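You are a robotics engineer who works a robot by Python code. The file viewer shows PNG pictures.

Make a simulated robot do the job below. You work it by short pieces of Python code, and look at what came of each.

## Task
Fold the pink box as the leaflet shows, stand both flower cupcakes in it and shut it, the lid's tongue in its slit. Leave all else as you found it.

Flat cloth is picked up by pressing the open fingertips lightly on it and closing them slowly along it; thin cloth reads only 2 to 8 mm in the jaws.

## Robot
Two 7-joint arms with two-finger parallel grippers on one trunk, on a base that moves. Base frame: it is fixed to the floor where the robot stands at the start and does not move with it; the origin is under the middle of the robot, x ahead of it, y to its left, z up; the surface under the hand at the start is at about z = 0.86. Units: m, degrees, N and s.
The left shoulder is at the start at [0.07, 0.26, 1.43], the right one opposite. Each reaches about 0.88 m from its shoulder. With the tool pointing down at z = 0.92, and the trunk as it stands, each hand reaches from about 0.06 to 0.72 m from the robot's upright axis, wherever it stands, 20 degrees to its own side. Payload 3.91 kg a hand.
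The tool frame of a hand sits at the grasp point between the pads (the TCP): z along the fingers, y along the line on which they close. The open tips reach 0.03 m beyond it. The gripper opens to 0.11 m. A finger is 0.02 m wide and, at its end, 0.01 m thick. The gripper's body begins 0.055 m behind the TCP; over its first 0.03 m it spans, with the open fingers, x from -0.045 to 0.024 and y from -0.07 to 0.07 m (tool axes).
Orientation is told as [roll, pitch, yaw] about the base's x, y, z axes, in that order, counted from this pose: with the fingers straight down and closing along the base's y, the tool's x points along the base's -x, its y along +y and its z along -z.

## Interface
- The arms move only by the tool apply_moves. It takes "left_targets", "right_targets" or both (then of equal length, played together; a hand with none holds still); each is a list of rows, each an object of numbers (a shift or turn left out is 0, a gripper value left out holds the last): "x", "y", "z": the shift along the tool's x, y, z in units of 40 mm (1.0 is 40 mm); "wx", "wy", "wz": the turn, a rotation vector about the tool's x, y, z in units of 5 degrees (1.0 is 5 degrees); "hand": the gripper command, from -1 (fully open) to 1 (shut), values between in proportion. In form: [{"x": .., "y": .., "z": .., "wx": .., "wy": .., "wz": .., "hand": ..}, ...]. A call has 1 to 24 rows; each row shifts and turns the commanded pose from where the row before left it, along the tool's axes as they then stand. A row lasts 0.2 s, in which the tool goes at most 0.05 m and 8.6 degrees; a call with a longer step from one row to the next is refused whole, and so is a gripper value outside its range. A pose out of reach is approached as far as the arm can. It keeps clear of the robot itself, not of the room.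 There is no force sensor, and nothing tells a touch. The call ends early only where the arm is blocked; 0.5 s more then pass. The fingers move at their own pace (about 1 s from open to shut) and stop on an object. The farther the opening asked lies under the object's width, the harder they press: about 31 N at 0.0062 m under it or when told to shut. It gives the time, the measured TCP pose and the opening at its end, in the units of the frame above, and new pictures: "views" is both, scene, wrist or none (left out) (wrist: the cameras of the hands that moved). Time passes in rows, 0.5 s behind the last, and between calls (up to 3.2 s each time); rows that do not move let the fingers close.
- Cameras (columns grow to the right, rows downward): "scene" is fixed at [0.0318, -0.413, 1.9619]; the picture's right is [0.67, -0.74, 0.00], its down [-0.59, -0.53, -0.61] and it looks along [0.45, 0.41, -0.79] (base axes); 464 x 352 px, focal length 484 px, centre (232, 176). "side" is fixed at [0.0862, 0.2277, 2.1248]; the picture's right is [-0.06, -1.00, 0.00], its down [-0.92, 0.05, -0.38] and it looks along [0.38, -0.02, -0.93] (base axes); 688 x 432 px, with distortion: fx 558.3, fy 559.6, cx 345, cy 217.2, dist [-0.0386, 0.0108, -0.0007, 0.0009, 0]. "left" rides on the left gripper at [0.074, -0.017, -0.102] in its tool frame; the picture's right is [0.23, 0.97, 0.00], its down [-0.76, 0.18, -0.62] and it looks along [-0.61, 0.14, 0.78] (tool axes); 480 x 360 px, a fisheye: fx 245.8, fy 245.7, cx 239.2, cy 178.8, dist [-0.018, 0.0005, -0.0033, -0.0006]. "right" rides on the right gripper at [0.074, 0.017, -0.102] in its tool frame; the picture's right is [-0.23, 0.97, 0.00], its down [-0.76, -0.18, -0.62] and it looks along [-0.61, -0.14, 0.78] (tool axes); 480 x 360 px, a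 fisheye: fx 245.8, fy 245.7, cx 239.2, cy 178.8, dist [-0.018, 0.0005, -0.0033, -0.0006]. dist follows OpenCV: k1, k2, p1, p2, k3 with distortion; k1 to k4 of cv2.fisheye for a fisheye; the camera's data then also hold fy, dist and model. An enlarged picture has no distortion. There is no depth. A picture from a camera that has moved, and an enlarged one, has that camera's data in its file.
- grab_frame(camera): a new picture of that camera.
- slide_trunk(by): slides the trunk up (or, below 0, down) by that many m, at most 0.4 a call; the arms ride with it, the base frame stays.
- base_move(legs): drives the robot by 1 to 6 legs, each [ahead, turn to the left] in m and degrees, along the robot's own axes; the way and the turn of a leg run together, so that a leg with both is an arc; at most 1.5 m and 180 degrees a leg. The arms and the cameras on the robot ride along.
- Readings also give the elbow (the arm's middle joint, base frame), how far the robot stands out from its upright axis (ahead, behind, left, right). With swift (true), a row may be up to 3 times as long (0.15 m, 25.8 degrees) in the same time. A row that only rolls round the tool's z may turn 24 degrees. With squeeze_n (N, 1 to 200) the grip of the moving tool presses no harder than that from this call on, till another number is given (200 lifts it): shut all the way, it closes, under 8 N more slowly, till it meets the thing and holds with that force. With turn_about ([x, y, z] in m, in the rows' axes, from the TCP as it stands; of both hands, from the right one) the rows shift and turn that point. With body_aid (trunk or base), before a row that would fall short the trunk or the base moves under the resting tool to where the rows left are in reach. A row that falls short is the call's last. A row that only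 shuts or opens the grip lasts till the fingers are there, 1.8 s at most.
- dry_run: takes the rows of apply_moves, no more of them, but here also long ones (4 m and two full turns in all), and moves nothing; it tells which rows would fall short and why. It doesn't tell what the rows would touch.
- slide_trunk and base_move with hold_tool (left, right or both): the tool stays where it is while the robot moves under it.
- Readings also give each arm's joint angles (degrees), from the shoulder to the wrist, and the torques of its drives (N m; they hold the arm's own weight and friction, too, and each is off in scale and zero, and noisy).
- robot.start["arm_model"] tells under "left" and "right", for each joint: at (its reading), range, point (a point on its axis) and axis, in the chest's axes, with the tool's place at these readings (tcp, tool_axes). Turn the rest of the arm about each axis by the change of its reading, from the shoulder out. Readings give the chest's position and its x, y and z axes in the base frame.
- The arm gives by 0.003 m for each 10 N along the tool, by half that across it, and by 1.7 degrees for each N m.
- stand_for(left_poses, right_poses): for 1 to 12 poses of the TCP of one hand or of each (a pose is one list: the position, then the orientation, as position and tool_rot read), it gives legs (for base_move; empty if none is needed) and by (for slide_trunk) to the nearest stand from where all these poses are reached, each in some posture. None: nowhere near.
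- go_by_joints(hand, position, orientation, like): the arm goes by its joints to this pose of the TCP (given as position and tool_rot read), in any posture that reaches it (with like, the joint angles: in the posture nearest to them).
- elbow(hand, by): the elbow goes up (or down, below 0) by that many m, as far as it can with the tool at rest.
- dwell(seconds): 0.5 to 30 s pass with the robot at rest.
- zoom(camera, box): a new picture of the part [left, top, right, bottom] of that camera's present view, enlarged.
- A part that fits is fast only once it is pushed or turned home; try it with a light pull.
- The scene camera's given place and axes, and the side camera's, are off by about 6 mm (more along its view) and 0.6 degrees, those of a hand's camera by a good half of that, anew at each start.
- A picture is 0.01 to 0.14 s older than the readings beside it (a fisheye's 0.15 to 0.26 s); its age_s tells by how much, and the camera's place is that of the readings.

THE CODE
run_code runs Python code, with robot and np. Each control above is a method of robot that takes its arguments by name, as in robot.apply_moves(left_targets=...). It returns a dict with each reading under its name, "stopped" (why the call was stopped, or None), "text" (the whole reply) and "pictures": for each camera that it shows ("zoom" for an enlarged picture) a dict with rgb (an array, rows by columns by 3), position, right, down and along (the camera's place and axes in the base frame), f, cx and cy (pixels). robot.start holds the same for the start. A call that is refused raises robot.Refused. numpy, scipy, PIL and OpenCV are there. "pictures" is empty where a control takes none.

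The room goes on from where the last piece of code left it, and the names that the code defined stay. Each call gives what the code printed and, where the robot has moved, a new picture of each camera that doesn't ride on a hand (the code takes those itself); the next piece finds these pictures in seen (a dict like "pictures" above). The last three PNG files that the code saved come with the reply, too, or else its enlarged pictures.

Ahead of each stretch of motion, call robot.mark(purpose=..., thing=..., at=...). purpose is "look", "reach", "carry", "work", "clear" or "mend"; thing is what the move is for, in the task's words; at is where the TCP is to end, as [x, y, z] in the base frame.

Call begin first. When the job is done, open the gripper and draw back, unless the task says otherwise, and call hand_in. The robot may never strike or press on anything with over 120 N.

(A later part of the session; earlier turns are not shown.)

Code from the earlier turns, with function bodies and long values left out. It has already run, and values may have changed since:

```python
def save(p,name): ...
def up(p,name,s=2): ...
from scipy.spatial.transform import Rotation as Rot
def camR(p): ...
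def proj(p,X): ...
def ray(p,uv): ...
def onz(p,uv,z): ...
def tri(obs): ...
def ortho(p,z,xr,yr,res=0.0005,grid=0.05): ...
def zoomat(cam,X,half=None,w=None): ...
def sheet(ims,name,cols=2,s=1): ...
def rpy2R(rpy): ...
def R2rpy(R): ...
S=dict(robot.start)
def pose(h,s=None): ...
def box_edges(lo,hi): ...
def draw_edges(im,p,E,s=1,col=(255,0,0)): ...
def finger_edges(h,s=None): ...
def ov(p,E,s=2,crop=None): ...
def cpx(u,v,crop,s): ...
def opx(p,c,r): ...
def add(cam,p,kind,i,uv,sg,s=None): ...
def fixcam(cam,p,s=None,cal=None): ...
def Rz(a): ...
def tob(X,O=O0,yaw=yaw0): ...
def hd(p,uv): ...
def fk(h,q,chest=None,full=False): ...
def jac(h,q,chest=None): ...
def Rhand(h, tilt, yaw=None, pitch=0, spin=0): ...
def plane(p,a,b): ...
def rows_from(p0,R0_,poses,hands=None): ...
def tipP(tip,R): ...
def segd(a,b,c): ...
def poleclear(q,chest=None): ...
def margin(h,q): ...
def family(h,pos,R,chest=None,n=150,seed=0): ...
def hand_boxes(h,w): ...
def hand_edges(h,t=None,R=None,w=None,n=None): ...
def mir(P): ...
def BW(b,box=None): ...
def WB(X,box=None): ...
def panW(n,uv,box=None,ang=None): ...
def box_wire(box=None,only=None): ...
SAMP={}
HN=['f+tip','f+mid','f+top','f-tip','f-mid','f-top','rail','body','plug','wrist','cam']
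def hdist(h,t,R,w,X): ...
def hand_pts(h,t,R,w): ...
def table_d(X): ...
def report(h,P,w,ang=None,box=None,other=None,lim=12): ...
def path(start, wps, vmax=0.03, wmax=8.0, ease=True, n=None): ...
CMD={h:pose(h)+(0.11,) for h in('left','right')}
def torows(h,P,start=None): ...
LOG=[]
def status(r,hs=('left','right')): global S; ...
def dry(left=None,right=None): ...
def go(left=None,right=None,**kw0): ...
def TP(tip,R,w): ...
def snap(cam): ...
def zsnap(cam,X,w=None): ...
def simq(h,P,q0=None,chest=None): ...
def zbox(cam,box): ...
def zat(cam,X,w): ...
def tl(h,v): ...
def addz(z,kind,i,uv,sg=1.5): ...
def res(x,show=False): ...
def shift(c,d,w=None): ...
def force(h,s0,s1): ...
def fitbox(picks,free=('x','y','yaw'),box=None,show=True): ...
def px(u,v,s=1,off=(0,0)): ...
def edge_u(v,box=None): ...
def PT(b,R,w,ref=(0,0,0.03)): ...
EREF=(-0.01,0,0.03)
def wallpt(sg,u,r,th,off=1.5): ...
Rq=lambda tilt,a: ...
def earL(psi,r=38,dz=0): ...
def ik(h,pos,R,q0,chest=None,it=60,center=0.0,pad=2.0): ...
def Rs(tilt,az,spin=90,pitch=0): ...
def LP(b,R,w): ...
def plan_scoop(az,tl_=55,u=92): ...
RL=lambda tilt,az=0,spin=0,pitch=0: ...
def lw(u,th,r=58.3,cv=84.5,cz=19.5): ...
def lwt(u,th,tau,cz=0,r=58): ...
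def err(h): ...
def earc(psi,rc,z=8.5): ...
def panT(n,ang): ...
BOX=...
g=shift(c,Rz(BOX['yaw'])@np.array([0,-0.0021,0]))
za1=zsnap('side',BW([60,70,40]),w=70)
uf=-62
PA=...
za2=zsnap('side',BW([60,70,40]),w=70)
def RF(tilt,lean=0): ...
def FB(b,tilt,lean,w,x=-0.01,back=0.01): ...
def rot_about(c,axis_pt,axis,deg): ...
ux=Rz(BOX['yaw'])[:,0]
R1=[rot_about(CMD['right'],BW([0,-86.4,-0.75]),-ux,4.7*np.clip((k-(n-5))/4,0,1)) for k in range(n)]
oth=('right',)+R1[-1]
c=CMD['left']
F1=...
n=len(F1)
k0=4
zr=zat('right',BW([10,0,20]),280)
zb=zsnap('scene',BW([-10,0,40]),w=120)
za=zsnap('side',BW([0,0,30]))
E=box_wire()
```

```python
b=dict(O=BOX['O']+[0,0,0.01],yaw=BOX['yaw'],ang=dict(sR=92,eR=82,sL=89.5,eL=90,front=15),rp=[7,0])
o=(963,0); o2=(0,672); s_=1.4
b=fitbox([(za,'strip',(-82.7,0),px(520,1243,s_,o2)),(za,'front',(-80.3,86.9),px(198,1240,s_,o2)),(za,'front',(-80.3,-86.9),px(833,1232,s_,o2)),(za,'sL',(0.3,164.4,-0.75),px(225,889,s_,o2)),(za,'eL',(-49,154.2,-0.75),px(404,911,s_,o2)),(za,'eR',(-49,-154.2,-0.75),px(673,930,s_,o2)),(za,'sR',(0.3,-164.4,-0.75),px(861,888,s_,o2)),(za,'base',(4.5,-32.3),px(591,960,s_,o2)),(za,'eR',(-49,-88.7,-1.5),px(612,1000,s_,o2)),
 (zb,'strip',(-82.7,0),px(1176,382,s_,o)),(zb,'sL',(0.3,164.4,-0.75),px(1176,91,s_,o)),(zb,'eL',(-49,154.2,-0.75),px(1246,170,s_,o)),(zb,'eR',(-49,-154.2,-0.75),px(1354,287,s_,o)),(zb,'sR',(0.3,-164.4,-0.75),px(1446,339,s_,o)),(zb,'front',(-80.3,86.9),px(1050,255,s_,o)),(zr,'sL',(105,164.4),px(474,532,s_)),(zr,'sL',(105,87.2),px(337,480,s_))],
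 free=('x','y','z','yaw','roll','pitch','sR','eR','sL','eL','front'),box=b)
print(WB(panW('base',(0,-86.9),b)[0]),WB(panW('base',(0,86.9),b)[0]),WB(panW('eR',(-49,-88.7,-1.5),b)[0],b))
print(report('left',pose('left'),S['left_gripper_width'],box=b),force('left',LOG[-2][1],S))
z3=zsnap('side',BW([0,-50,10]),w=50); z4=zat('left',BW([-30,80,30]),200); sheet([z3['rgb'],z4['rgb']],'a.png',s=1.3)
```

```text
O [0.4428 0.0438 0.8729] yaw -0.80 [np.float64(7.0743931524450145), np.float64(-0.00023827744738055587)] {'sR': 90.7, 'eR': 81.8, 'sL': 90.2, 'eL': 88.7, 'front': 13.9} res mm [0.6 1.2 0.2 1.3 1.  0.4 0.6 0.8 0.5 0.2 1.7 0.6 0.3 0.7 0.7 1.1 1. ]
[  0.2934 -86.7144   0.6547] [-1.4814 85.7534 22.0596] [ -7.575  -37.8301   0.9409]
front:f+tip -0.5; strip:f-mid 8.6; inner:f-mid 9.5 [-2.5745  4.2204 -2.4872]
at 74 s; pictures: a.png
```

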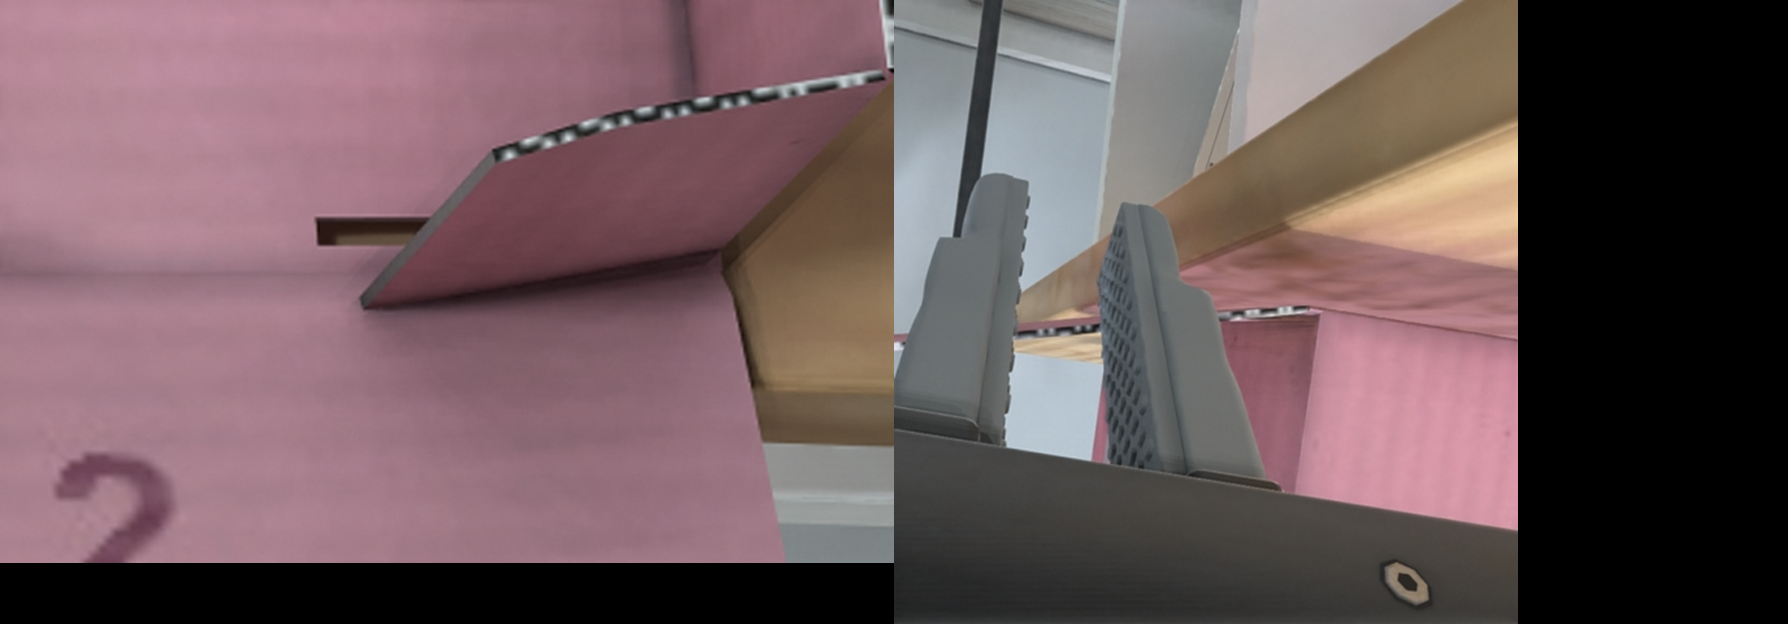

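```python
c=CMD['left']
F1=path(c,[FB(b_,t,l,w) for b_,t,l,w in[([-52,72,29],45,7,0.022),([-47,70,41],44,9,0.032),([-32,67,53],43,12,0.044)]],vmax=0.011)
go(left=F1+[F1[-1]]); print(S['right_joint torques'],S['right_gripper_width'],force('left',LOG[-3][1],S))
b['ang']['front']=58
zr=zat('right',BW([10,0,20]),280); zb=zsnap('scene',BW([-10,0,40]),w=120); za=zsnap('side',BW([0,0,30]))
E=box_wire(b)
sheet([ov(zr,E,1),ov(zb,E,1),ov(za,E,1)],'a.png',s=1.4)
```

```text
left tip [0.3804 0.1165 0.902 ] err mm [-1.4  0.8 -0.8] deg [0.1 0.1 0. ] w 0.0436 q [50.1, 45.7, -107.9, 108.0, -7.8, -14.6, 35.4] tq [14.88, 3.09, 7.64, 5.26, 1.38, 1.06, -0.05] 
[19.11, -3.84, 3.56, 4.54, 0.25, 0.1, 0.2] 0.0009 [-1.0458  4.1074 -1.4957]
at 75 s; pictures: scene, side, a.png
```

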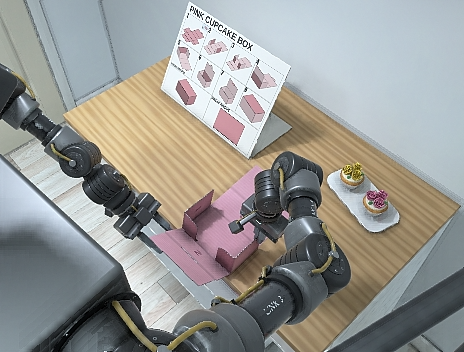

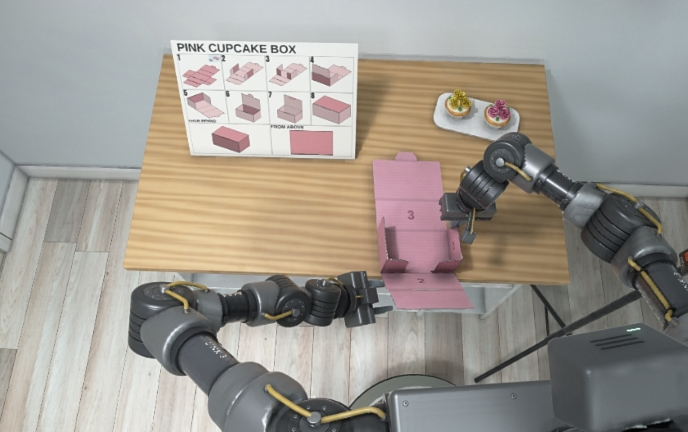

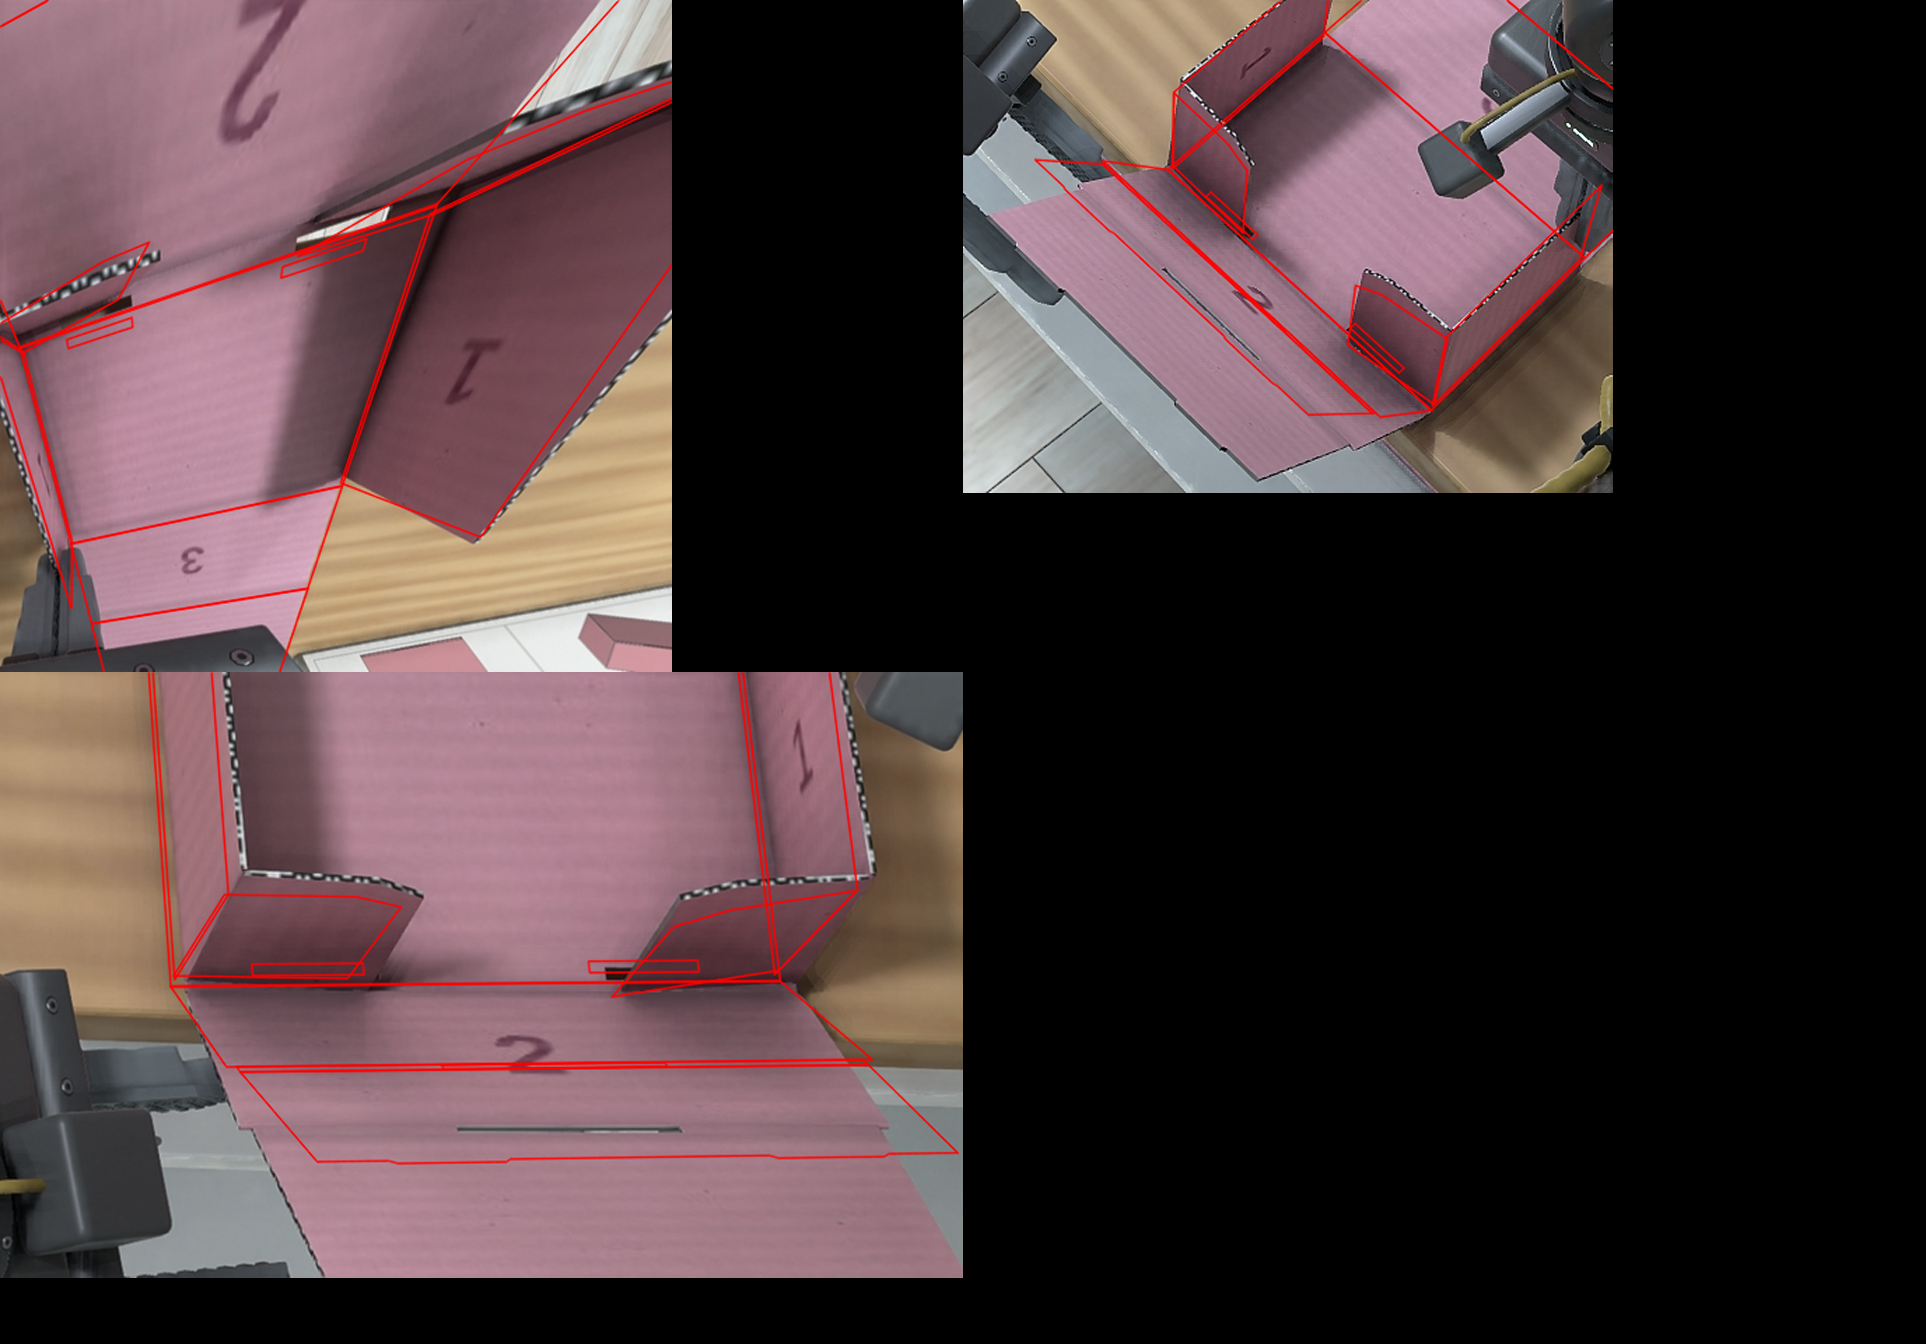

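```python
b['ang'].update(front=42,eR=88,back=0)
b=fitbox([(za,'strip',(-82.7,0),px(569,1130,s_,o2)),(za,'front',(-80.3,86.9),px(240,1128,s_,o2)),(za,'front',(-80.3,-86.9),px(888,1127,s_,o2)),(za,'sL',(0.3,164.4,-0.75),px(245,871,s_,o2)),(za,'eL',(-49,154.2,-0.75),px(423,896,s_,o2)),(za,'eR',(-49,-154.2,-0.75),px(681,896,s_,o2)),(za,'sR',(0.3,-164.4,-0.75),px(873,875,s_,o2)),(za,'base',(4.5,-32.3),px(605,968,s_,o2)),
 (zb,'strip',(-82.7,0),px(1211,314,s_,o)),(zb,'sL',(0.3,164.4,-0.75),px(1182,82,s_,o)),(zb,'eL',(-49,154.2,-0.75),px(1253,164,s_,o)),(zb,'eR',(-49,-154.2,-0.75),px(1366,270,s_,o)),(zb,'sR',(0.3,-164.4,-0.75),px(1452,330,s_,o)),(zb,'front',(-80.3,-86.9),px(1354,448,s_,o)),(zb,'inner',(-161.5,-80.8),px(1260,474,s_,o)),(zr,'sL',(105,164.4),px(473,542,s_)),(zr,'sL',(105,87.2),px(345,477,s_)),(zr,'base',(4.5,32.3),px(296,251,s_)),(zr,'base',(4.5,-32.3),px(132,308,s_))],
 free=('x','y','z','yaw','roll','pitch','sR','eR','sL','eL','front'),box=b)
for uv in[(0,-86.9),(0,86.9),(105,-86.9),(105,86.9)]: print(WB(panW('base',uv,b)[0]))
print(report('left',pose('left'),S['left_gripper_width'],box=b),WB(tl('left',[-0.01,0.032,0.03]),b))
status(dict(S,stopped=None),['right'])
```

```text
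O [0.4374 0.0415 0.8832] yaw -0.34 [np.float64(7.972945328190074), np.float64(4.894145104616103)] {'sR': 91.8, 'eR': 89.0, 'sL': 91.2, 'eL': 89.1, 'front': 42.2, 'back': 0.0} res mm [0.1 0.3 1.  1.  0.5 0.4 0.3 0.7 0.6 0.6 0.5 0.3 0.2 0.7 1.2 1.5 1.5 0.5 0.5]
[ -5.3315 -88.974    9.6076]
[-6.4501 83.1546 33.6268]
[ 99.2679 -87.0442   0.6496]
[98.1493 85.0844 24.6687]
front:f+tip 0.4 [-28.69    74.4622  17.954 ]
right tip [ 0.5366 -0.051   0.9146] err mm [1.3 0.2 0.3] deg [0.6 0.5 0.2] w 0.0009 q [56.8, 5.0, -69.2, 57.9, -80.1, -32.4, 133.7] tq [19.11, -3.84, 3.56, 4.54, 0.25, 0.1, 0.2] pole 0.236
at 75 s; pictures: none, as the robot has not moved
```

```python
def panF(n,box):  # world frame of a panel (flat coordinates, m)
    R,t=panT(n,box['ang']); Rb=box.get('R',Rz(box['yaw'])); return box['O']+Rb@t/1000,Rb@R
tw,Rw=panF('sR',b); th,Rh=pose('right'); rel_t=Rw.T@(th-tw)*1000; rel_R=Rw.T@Rh; print(rel_t,'\n',rel_R)
zax=rel_R[:,2].copy(); zax[2]=0; zax/=np.linalg.norm(zax); yax=np.array([0,0,1.])*np.sign(rel_R[2,1]); rel_R0=np.c_[np.cross(yax,zax),yax,zax]; rel_t0=np.r_[rel_t[:2],-0.75]/1000
BN=dict(O=BW([14,0,0]),yaw=BOX['yaw'],ang=dict(sR=89.5,eR=90,sL=90,eL=90,front=90))
tn,Rn=panF('sR',BN); gR=(tn+Rn@rel_t0,Rn@rel_R0,0.0); print(gR[0]-CMD['right'][0],R2rpy(gR[1]))
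BOXold=BOX; BOX=BN
c=CMD['left']; print(WB(c[0]+c[1]@np.array([-0.01,c[2]/2+0.01,0.03])))
F1=path(c,[FB(b_,t,l,w) for b_,t,l,w in[([-26,64,62],42,14,0.052),([-4,60,68],39,17,0.062)]],n=6)
R1=path(CMD['right'],[gR],n=6)
print(dry(left=F1,right=R1),np.round(simq('right',R1)[-1]))
for g in range(0,100,15): print(g,report('right',gR[:2],0.0015,ang=dict(BN['ang'],strip=g/2,inner=g/2),lim=25))
```

```text
[  94.3219 -169.2773   -1.1777] 
 [[-0.9969  0.0092  0.0779]
 [ 0.078   0.0095  0.9969]
 [ 0.0084  0.9999 -0.0102]]
[ 0.0141  0.0086 -0.0005] [ 0.5015 -4.4673 -1.4319]
[-46.  67.  53.]
every row is in reach [ 58.   2. -73.  55. -78. -38. 135.]
0 sR:f+tip -0.0; inner:cam 4.4
15 sR:f+tip -0.0; inner:cam 8.9
30 sR:f+tip -0.0; inner:cam 21.1
45 sR:f+tip -0.0; inner:rail 10.2
60 sR:f+tip -0.0; inner:f+top 12.6
75 sR:f+tip -0.0; inner:f+mid 8.1
90 sR:f+tip -0.0; inner:f+mid 6.8
at 75 s; pictures: scene, side
```

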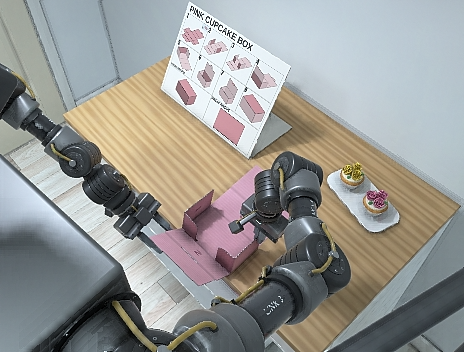

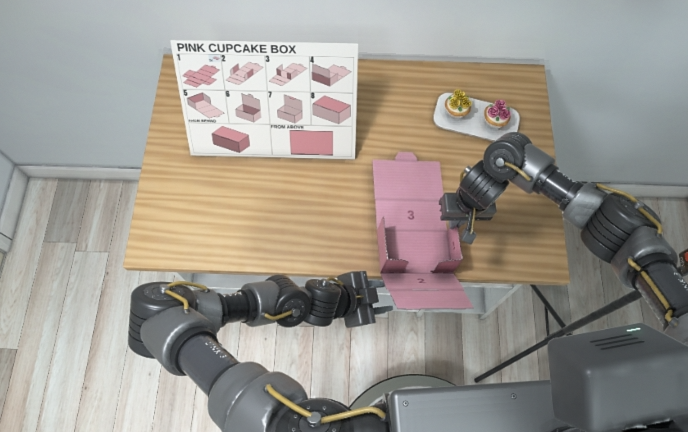

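```python
robot.mark(purpose='work',thing='pink box, fold up the front wall (2)',at=[float(v) for v in F1[-1][0]])
go(left=F1+[F1[-1]],right=R1+[R1[-1]])
zr=zat('right',BW([10,0,20]),280); zb=zsnap('scene',BW([10,0,70]),w=120); za=zsnap('side',BW([20,0,70]))
E=box_wire()
sheet([ov(zr,E,1),ov(zb,E,1),ov(za,E,1)],'a.png',s=1.4)
```

```text
left tip [0.416  0.1049 0.9135] err mm [ 0.3 -0.3 -0.5] deg [-0.  -0.2  0. ] w 0.0621 q [51.9, 43.1, -106.0, 108.6, -9.2, -22.9, 36.9] tq [14.93, 3.93, 6.99, 4.28, 1.01, 0.4, -0.08] 
right tip [ 0.5522 -0.0446  0.9145] err mm [0.2 0.5 0.7] deg [ 0.3 -0.  -0.2] w 0.0009 q [59.7, 2.1, -76.5, 56.2, -77.1, -34.3, 137.4] tq [19.32, -3.14, 4.77, 3.88, -0.21, -0.05, -0.05] pole 0.253
at 78 s; pictures: scene, side, a.png
```

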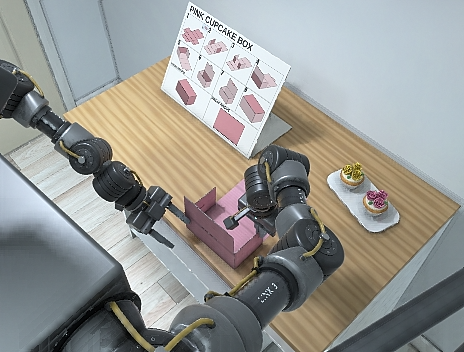

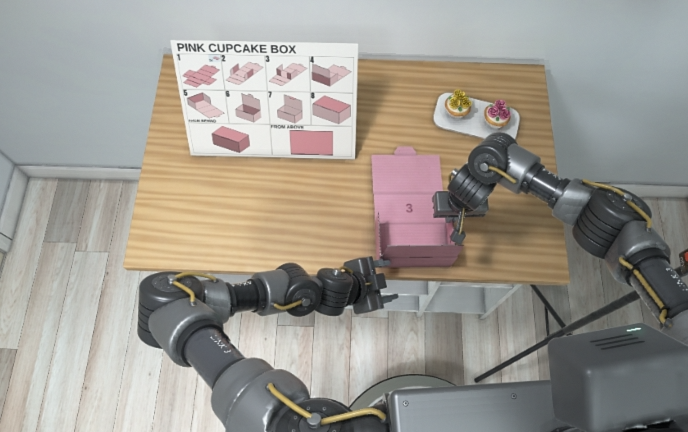

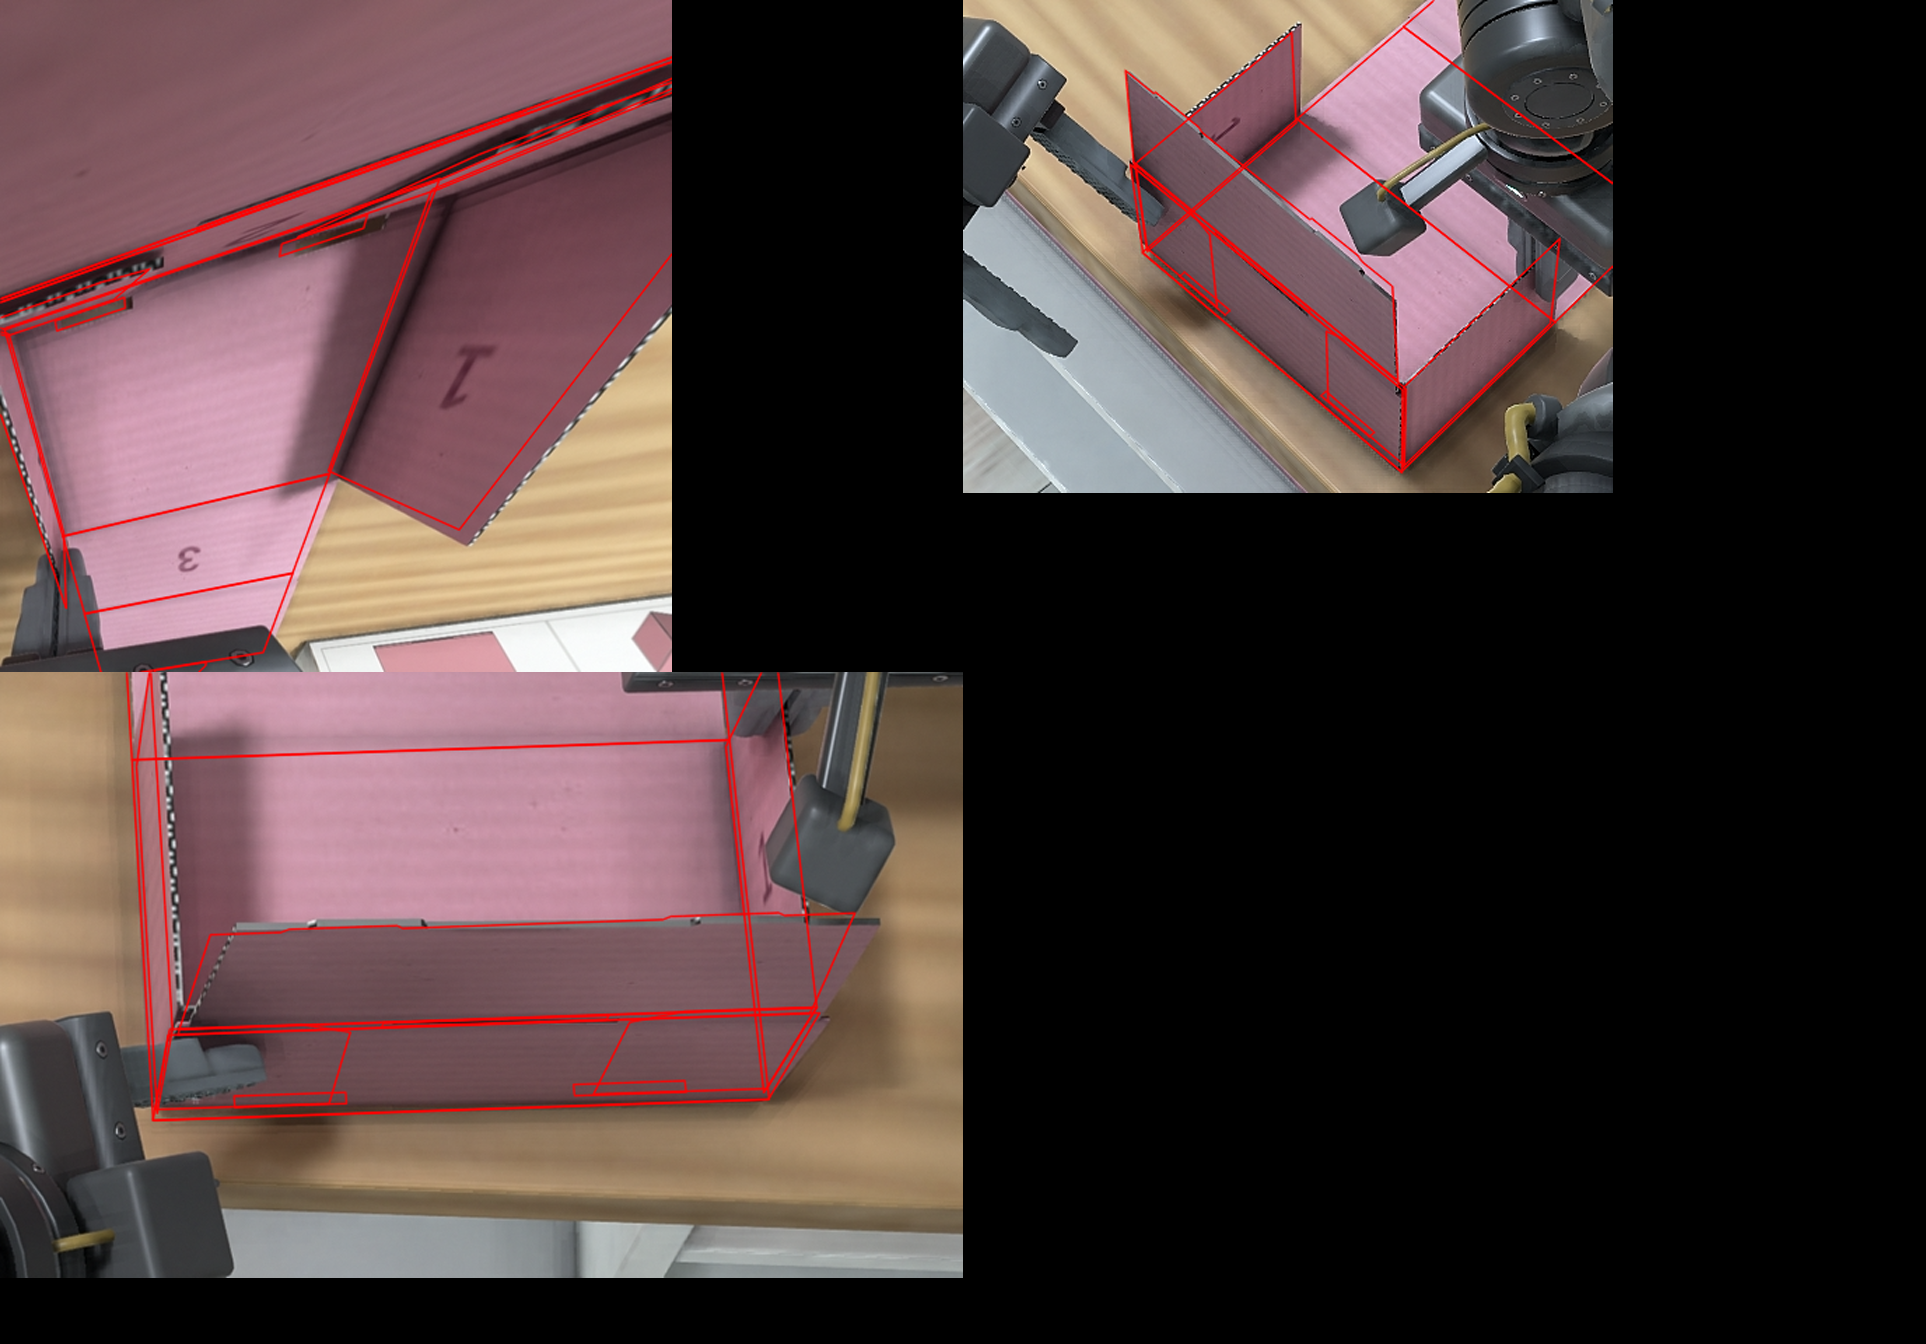

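```python
b=dict(O=BOX['O']+[0,0,0.004],yaw=BOX['yaw'],ang=dict(BOX['ang'],sR=92,front=88),rp=[2.5,0])
b=fitbox([(za,'inner',(-161.5,80.8,-0.75),px(237,927,s_,o2)),(za,'inner',(-161.5,-80.8,-0.75),px(879,922,s_,o2)),(za,'front',(-80.3,-86.9,-1.5),px(830,1019,s_,o2)),(za,'sL',(0.3,164.4,-0.75),px(181,1012,s_,o2)),
 (zb,'inner',(-161.5,80.8,-0.75),px(1127,70,s_,o)),(zb,'inner',(-161.5,-80.8,-0.75),px(1396,296,s_,o)),(zb,'sL',(105,164.4,-0.75),px(1300,23,s_,o)),(zb,'sL',(105,87.2),px(1302,113,s_,o)),(zb,'front',(-2.2,-86.9,-1.5),px(1403,471,s_,o)),(zb,'front',(-80.3,-86.9,-1.5),px(1399,392,s_,o)),(zr,'sL',(105,164.4),px(467,545,s_)),(zr,'sL',(105,87.2),px(339,475,s_)),(zr,'base',(4.5,32.3),px(294,253,s_)),(zr,'base',(4.5,-32.3),px(133,309,s_))],
 free=('x','y','z','yaw','roll','pitch','sL','front'),box=b)
for uv in[(0,-86.9),(0,86.9),(105,-86.9),(105,86.9)]: print(WB(panW('base',uv,b)[0]))
def hinge2(g): a=np.radians(g/2); return np.array([-2.2+4.95*np.sin(a),77.25+4.95*np.cos(a)])
def innerpt(g,r,v):
    a=np.radians(g); p=hinge2(g)+r*np.array([np.sin(a),np.cos(a)])+0.75*np.array([-np.cos(a),np.sin(a)]); return [p[0],v,p[1]]
c=CMD['left']
W1=[FB([-4,50,92],37,17,0.066),FB([-3,30,122],32,16,0.07),FB(innerpt(8,60,18),28,14,0.07,x=0.01)]
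W2=[FB(innerpt(g,r,v),t,l,w,x=0.01) for g,r,v,t,l,w in[(30,64,15,26,10,0.07),(55,66,14,25,5,0.07),(80,67,14,25,1,0.07)]]
W3=[FB(innerpt(g,r,14),25,0,w,x=0.01,back=0) for g,r,w in[(102,59,0.069),(122,61,0.060),(140,63,0.048)]]
W4=[FB(innerpt(g,r,14),25,0,w,x=0.01,back=0) for g,r,w in[(155,64,0.034),(167,64,0.0215),(180,64,0.0075)]]
F2=path(c,W1+W2,vmax=0.015); F3=path(F2[-1],W3,vmax=0.013); F4=path(F3[-1],W4,vmax=0.009)
oth=('right',)+pose('right')+(0.0015,)
for nm,F in(('F2',F2),('F3',F3),('F4',F4)):
  for p in F:
    L=WB(p[0]+p[1]@np.array([0.01,p[2]/2+0.005,0.03])); g0=np.degrees(np.arctan2(L[0],L[2]-79))
    for g in np.arange(max(0,np.floor(g0)),181,1.):
        ang=dict(BOX['ang'],strip=g/2,inner=g/2); d=hdist('left',*p,panW('inner',np.c_[SAMP['inner'],np.full(len(SAMP['inner']),-1.5)],None,ang))
        if d.min()>-0.1: break
    print(nm,np.round(L),g,HN[d.argmin()],round(p[2],3),report('left',p[:2],p[2],ang=ang,other=oth,lim=7))
Q=simq('left',F2+F3+F4); print(np.round(Q[len(F2)//2]),np.round(Q[len(F2)]),np.round(Q[-1]),dry(left=F2+F3+F4))
```

```text
O [0.4582 0.0452 0.8677] yaw -1.58 [np.float64(2.429855707907445), np.float64(0.8556319691935371)] {'sR': 92.0, 'eR': 90.0, 'sL': 90.6, 'eL': 90.0, 'front': 88.1} res mm [1.3 0.2 0.3 0.9 0.7 0.3 1.2 3.5 2.7 1.2 0.4 1.2 0.8 2.4]
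[  0.4441 -85.5707   2.4179]
[ 1.1113 88.0718  9.7855]
[105.4319 -85.9076   0.8499]
[106.0991  87.7349   8.2176]
F2 [-9. 72. 62.] 0.0 f+mid 0.063 sL:f+mid 6.8; eL:f+tip 5.1; front:f+tip 2.7; strip:f+tip 3.2; inner:f+mid 3.9; other 129
F2 [-9. 67. 76.] 0.0 f+tip 0.065 eL:f+tip 5.3; front:f+tip 2.7; strip:f+tip 2.7; inner:f+tip 2.7; other 119
F2 [-9. 60. 88.] 0.0 f+tip 0.067 inner:f+tip 2.4; other 109
F2 [ -8.  53. 101.] 0.0 f+tip 0.069 inner:f+tip 2.1; other 100
F2 [ -8.  44. 112.] 0.0 f+tip 0.07 inner:f+tip 1.5; other 90
F2 [ -6.  33. 126.] 2.0 f+tip 0.07 inner:f+tip 1.6; other 74
F2 [ -3.  22. 137.] 5.0 f+tip 0.07 inner:f+tip 1.7; other 60
F2 [  2.  17. 140.] 9.0 f+tip 0.07 inner:f+tip 1.5; other 54
F2 [ 16.  15. 138.] 22.0 f+tip 0.07 inner:f+tip 1.6; other 50
F2 [ 31.  14. 135.] 34.0 f+tip 0.07 inner:f+tip 1.3; other 39
F2 [ 43.  14. 126.] 48.0 f+tip 0.07 inner:f+tip 1.7; other 33
F2 [ 53.  14. 115.] 60.0 f+tip 0.07 inner:f+tip 1.4; other 31
F2 [ 60.  14. 101.] 73.0 f+tip 0.07 inner:f+tip 1.2; other 36
F2 [62. 14. 93.] 79.0 f+tip 0.07 inner:f+tip 0.9; other 39
F3 [63. 14. 86.] 85.0 f+tip 0.07 inner:f+tip 0.9; other 42
F3 [65. 14. 74.] 97.0 f+tip 0.069 inner:f+tip 1.5; other 45
F3 [63. 14. 61.] 108.0 f+tip 0.066 front:f-tip 6.5; strip:f-tip 6.3; inner:f+tip 0.9; other 45
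F3 [59. 14. 49.] 121.0 f+tip 0.06 front:f-tip 4.4; strip:f-mid 4.1; inner:f+tip 1.4; other 46
F3 [53. 14. 37.] 133.0 f+tip 0.052 front:f-tip 2.9; strip:f-mid 2.5; inner:f+tip 1.4; other 47
F3 [49. 14. 31.] 138.0 f+tip 0.048 front:f-mid 3.0; strip:f-mid 2.6; inner:f+tip 0.7; other 49
F4 [45. 14. 27.] 143.0 f+tip 0.044 eL:f-mid 6.4; front:f-mid 2.4; strip:f-mid 2.0; inner:f+tip 0.7; other 50
F4 [37. 14. 22.] 152.0 f+tip 0.036 eL:f-mid 4.9; front:f-tip 2.1; strip:f-mid 1.7; inner:f+tip 0.6; other 53
F4 [27. 14. 17.] 163.0 f+tip 0.025 eL:f-mid 4.4; front:f-mid 2.0; strip:f-mid 1.5; inner:f+tip 1.4; other 56
F4 [15. 14. 14.] 175.0 f+tip 0.013 eL:f-mid 4.6; front:f-mid 2.2; strip:f-mid 1.6; inner:f+tip 2.1; other 57
F4 [ 8. 14. 13.] 180.0 f+tip 0.008 eL:f+mid 2.6; front:f-mid 2.5; strip:f+mid 0.9; inner:f+tip 1.5; other 58
[  70.   29. -105.  119.  -42.  -35.   72.] [  72.   23. -105.   93.  -45.   -8.   62.] [  64.   21. -108.   86.  -38.   -9.   56.] every row is in reach
at 78 s; pictures: scene, side
```

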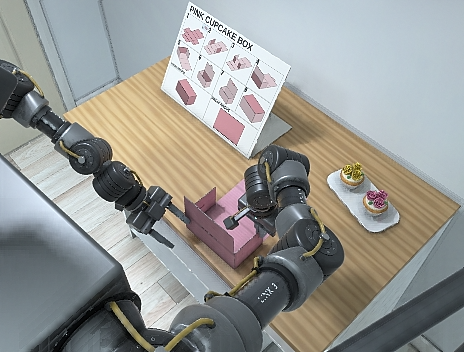

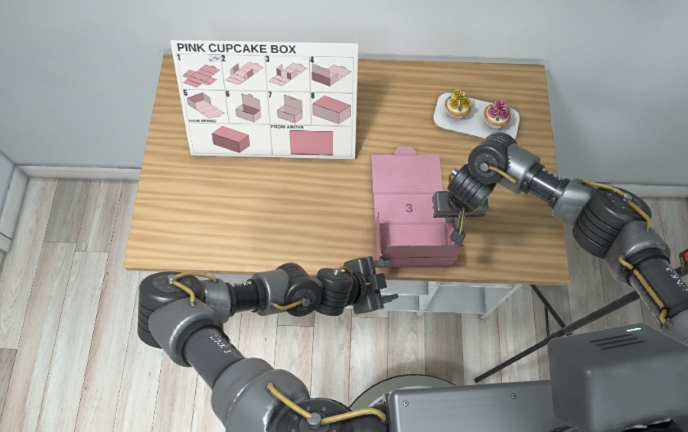

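```python
VV=20
W1=[FB([-4,52,92],37,17,0.066),FB([-3,35,121],32,16,0.07),FB(innerpt(8,60,VV+4),28,14,0.07,x=0.01)]
W2=[FB(innerpt(g,r,v),t,l,w,x=0.01) for g,r,v,t,l,w in[(30,63,VV+1,26,10,0.07),(52,65,VV,25,6,0.07)]]
F2=path(CMD['left'],W1+W2,vmax=0.015)
robot.mark(purpose='work',thing='pink box, fold the inner wall over the ears',at=[float(v) for v in F4[-1][0]])
go(left=F2+[F2[-1]]); print(S['right_joint torques'],S['right_gripper_width'])
BOX['ang'].update(strip=26,inner=26)
zl=zat('left',BW([20,60,90]),260); zb=zsnap('scene',BW([10,0,70]),w=110)
E=box_wire()
sheet([ov(zl,E,1),ov(zb,E,1)],'a.png',s=1.6)
```

```text
left tip [0.4643 0.053  0.9841] err mm [0.6 0.3 0.2] deg [-0.1 -0.1  0.1] w 0.0697 q [73.4, 26.2, -104.6, 105.2, -45.2, -18.2, 68.8] tq [19.83, -0.09, 8.93, 2.18, 0.99, -0.11, -0.07] 
[20.01, -3.24, 4.96, 4.14, 0.03, 0.21, -0.1] 0.0009
at 80 s; pictures: scene, side, a.png
```

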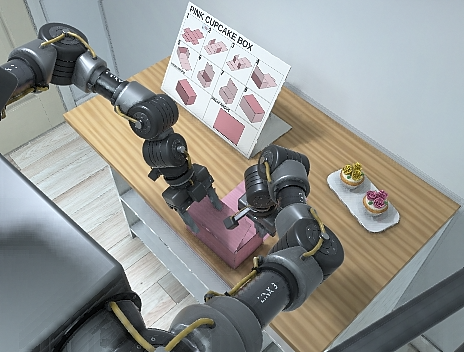

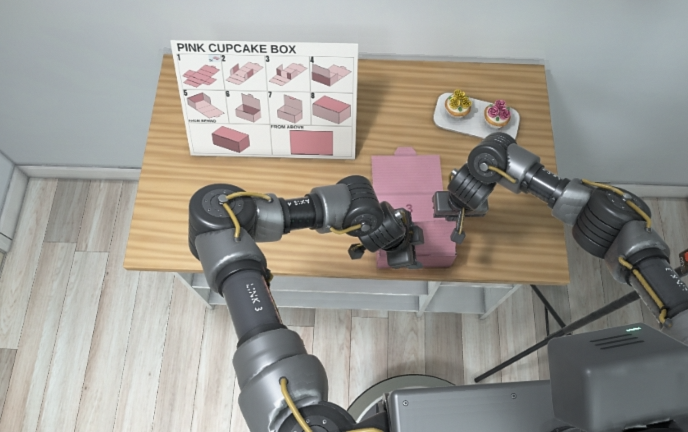

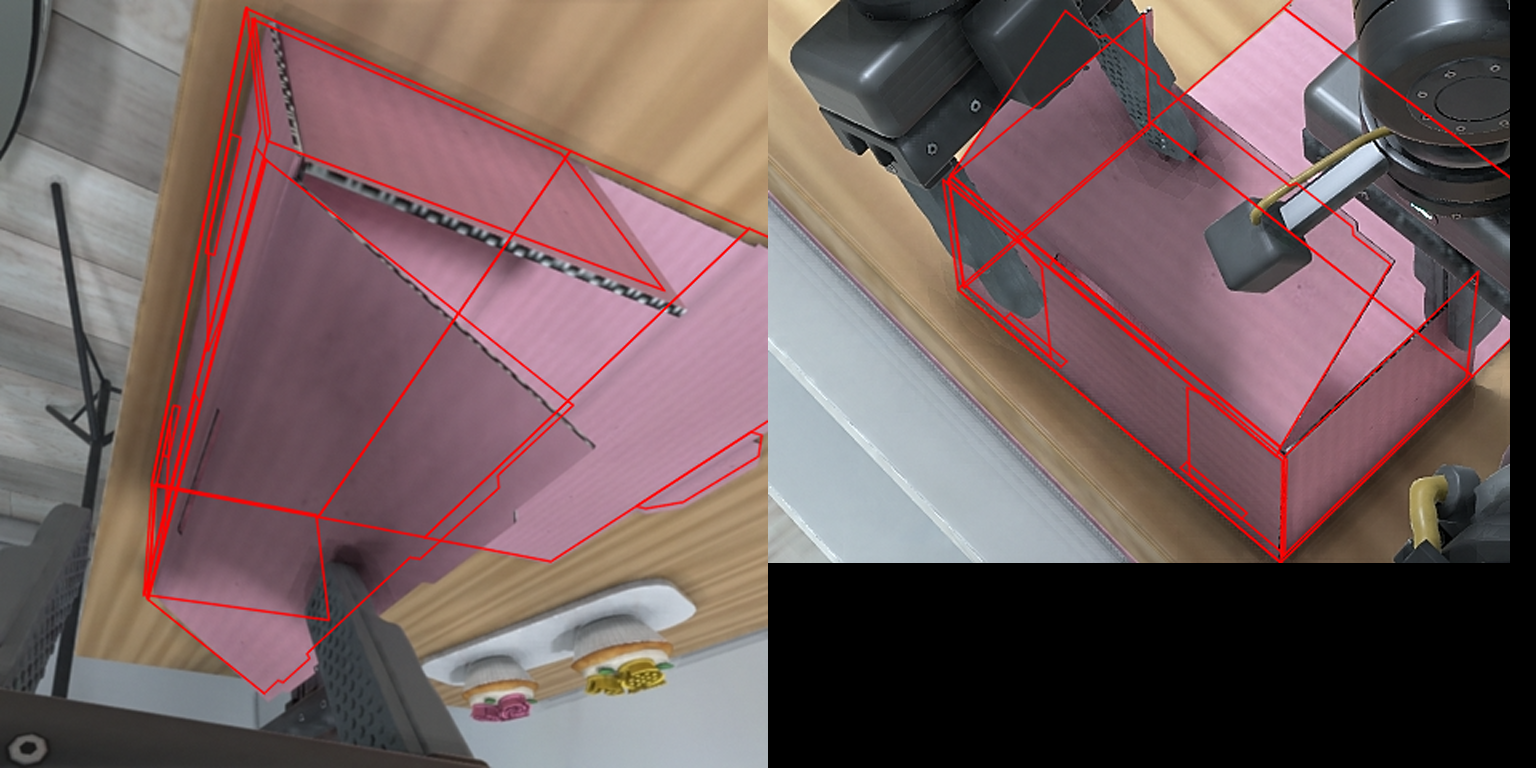

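```python
F2b=path(CMD['left'],[FB(innerpt(g,r,VV+dv),25,l,0.07,x=0.01) for g,r,dv,l in[(68,66,1,3),(84,67,2,0)]],vmax=0.013)
go(left=F2b+[F2b[-1]]); print(S['right_joint torques'],S['right_gripper_width'])
BOX['ang'].update(strip=42,inner=42)
zl=zat('left',BW([20,60,70]),240); zb=zsnap('scene',BW([30,0,60]),w=100); zr=zat('right',BW([40,-40,70]),300); za=zsnap('side',BW([30,-20,70]))
E=box_wire()
sheet([ov(zl,E,1),ov(zb,E,1),zr['rgb'],za['rgb']],'a.png',s=1.4)
```

```text
left tip [0.4803 0.056  0.9549] err mm [-0.1 -0.2  0.3] deg [-0.3 -0.1  0. ] w 0.0699 q [72.7, 23.7, -106.1, 93.6, -44.5, -6.3, 62.4] tq [18.98, 1.42, 7.15, 2.1, 0.4, 0.07, 0.08] 
[19.46, -1.78, 4.83, 4.02, -0.15, -0.13, -0.15] 0.0009
at 82 s; pictures: scene, side, a.png
```

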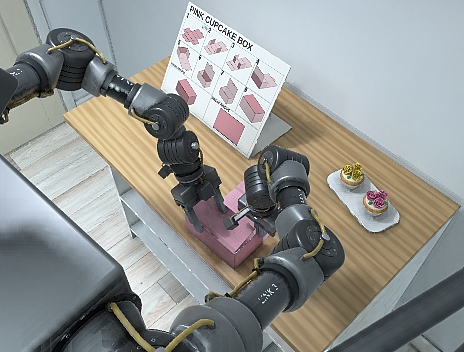

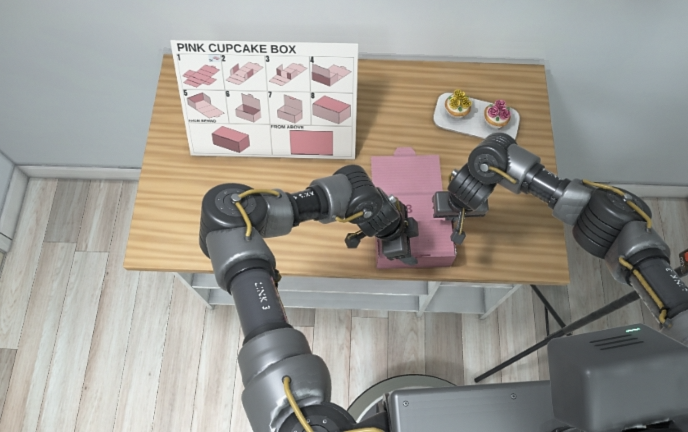

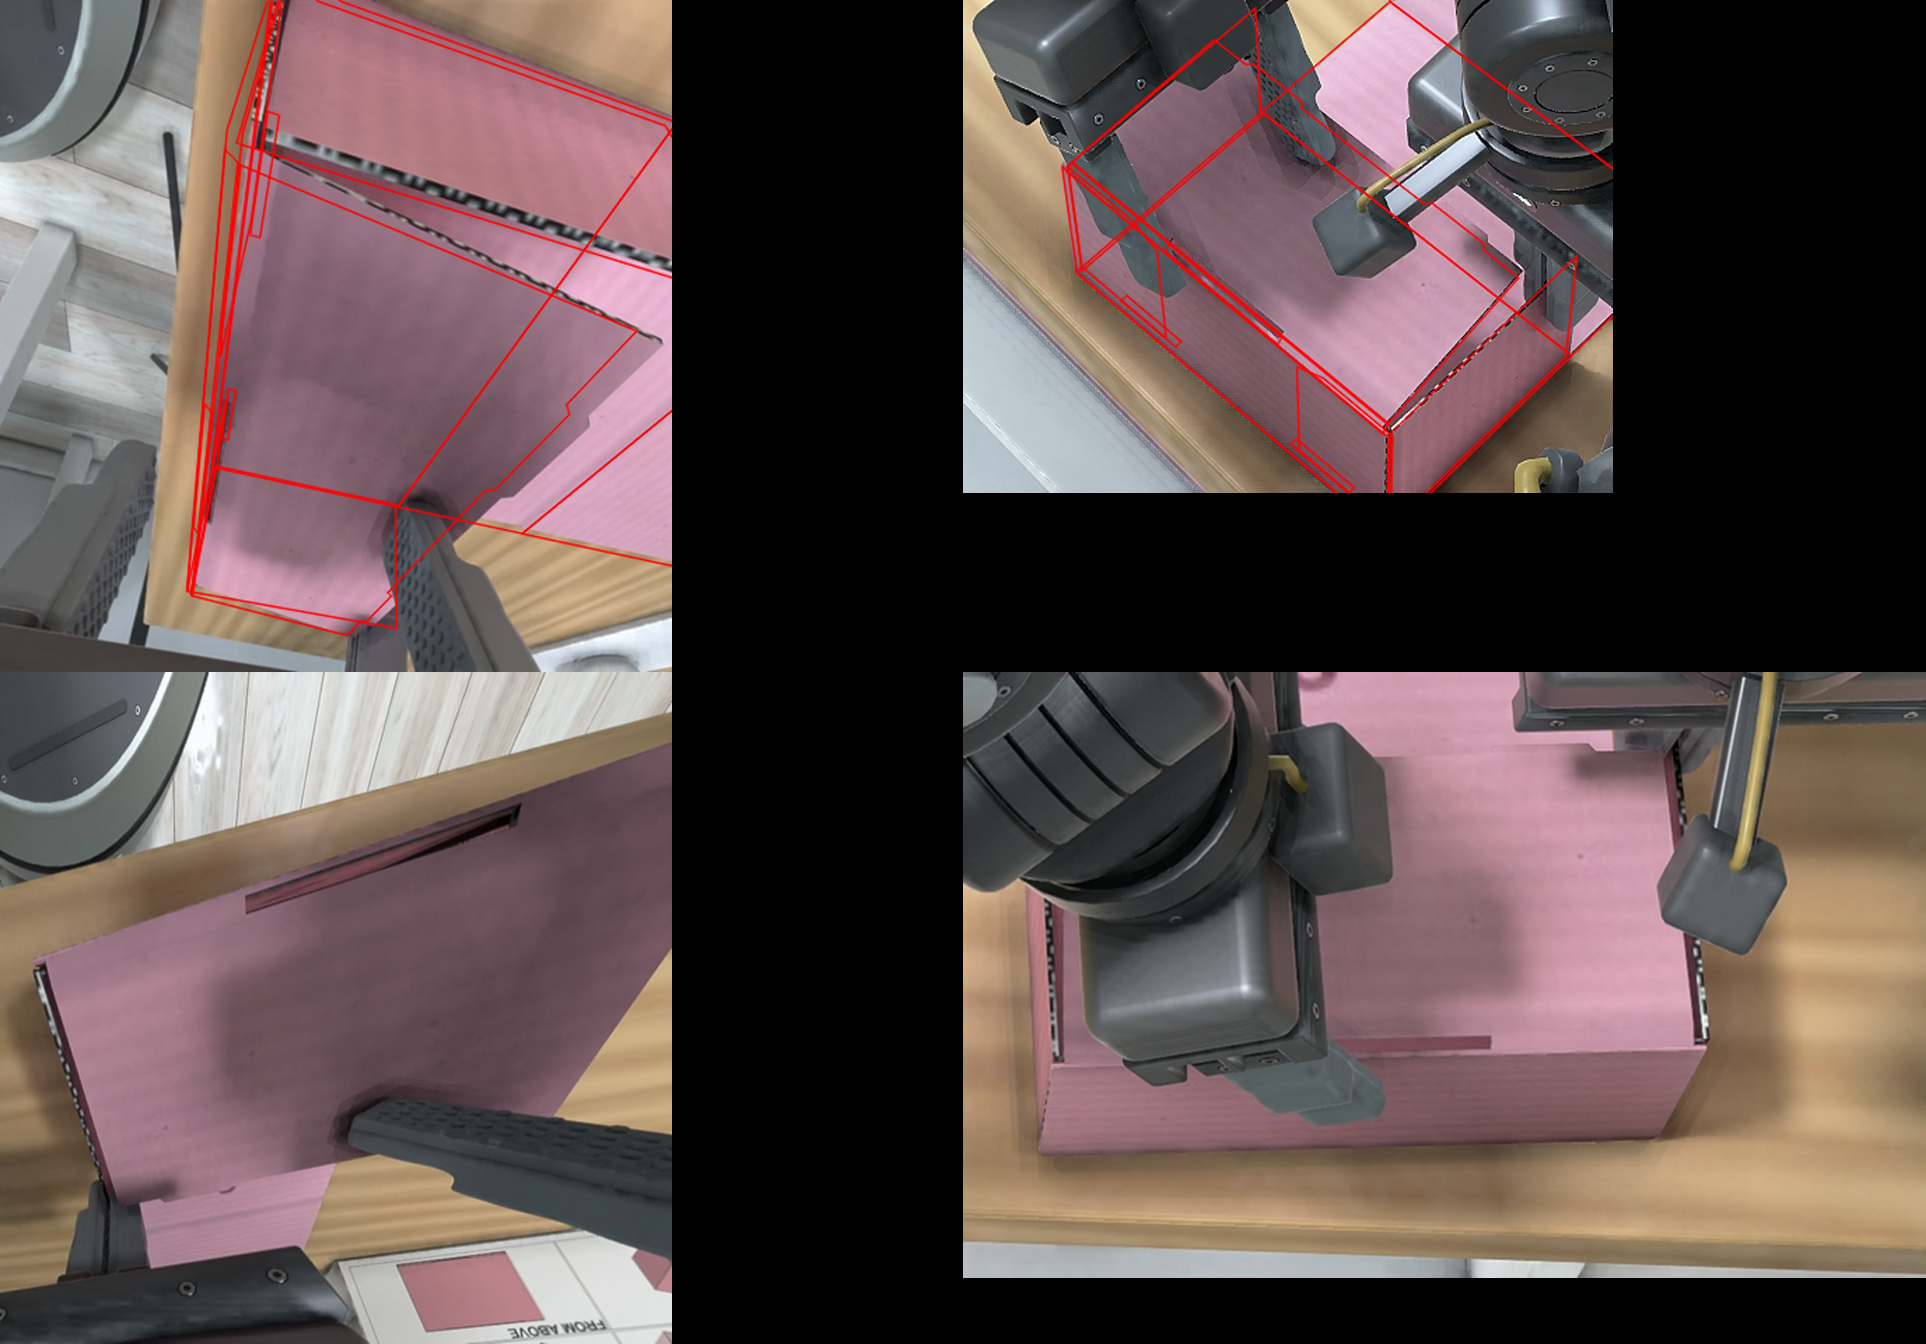

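```python
BOX['O']=BW([0.8,0.5,0])
W3=[FB(innerpt(g,r,VV+2),25,0,w,x=0.01,back=0) for g,r,w in[(102,58,0.069),(122,60,0.059),(140,62,0.047),(152,63,0.036)]]
F3=path(CMD['left'],W3,vmax=0.012); print(dry(left=F3))
go(left=F3[:3]); print(S['right_joint torques'],S['right_gripper_width'])
if err('left')<2.6: go(left=F3[3:]+[F3[-1]]); print(S['right_joint torques'],S['right_gripper_width'])
BOX['ang'].update(strip=76,inner=76)
zl=zat('left',BW([10,60,60]),240); zb=zsnap('scene',BW([30,0,60]),w=100); zr=zat('right',BW([20,-20,50]),300); za=zsnap('side',BW([30,-20,70]))
E=box_wire()
sheet([zl['rgb'],ov(zb,E,1),zr['rgb'],za['rgb']],'a.png',s=1.4)
```

```text
every row is in reach
left tip [0.4819 0.0565 0.9265] err mm [-0.6 -0.2  0.5] deg [-0.3 -0.1  0. ] w 0.0646 q [69.9, 22.6, -106.8, 89.2, -42.3, -6.0, 59.1] tq [19.66, 0.14, 6.81, 2.1, 0.36, 0.16, 0.03] 
[20.97, -2.26, 5.17, 3.13, -0.38, -0.04, -0.09] 0.0009
left tip [0.4738 0.0573 0.8895] err mm [0.3 0.2 0.5] deg [ 0.2 -0.1  0.1] w 0.0367 q [66.4, 21.3, -108.9, 85.6, -38.7, -6.8, 56.4] tq [18.68, 1.0, 7.3, 2.94, 0.51, 0.25, -0.04] 
[20.25, -2.42, 4.96, 3.03, 0.2, 0.14, -0.12] 0.0009
at 85 s; pictures: scene, side, a.png
```

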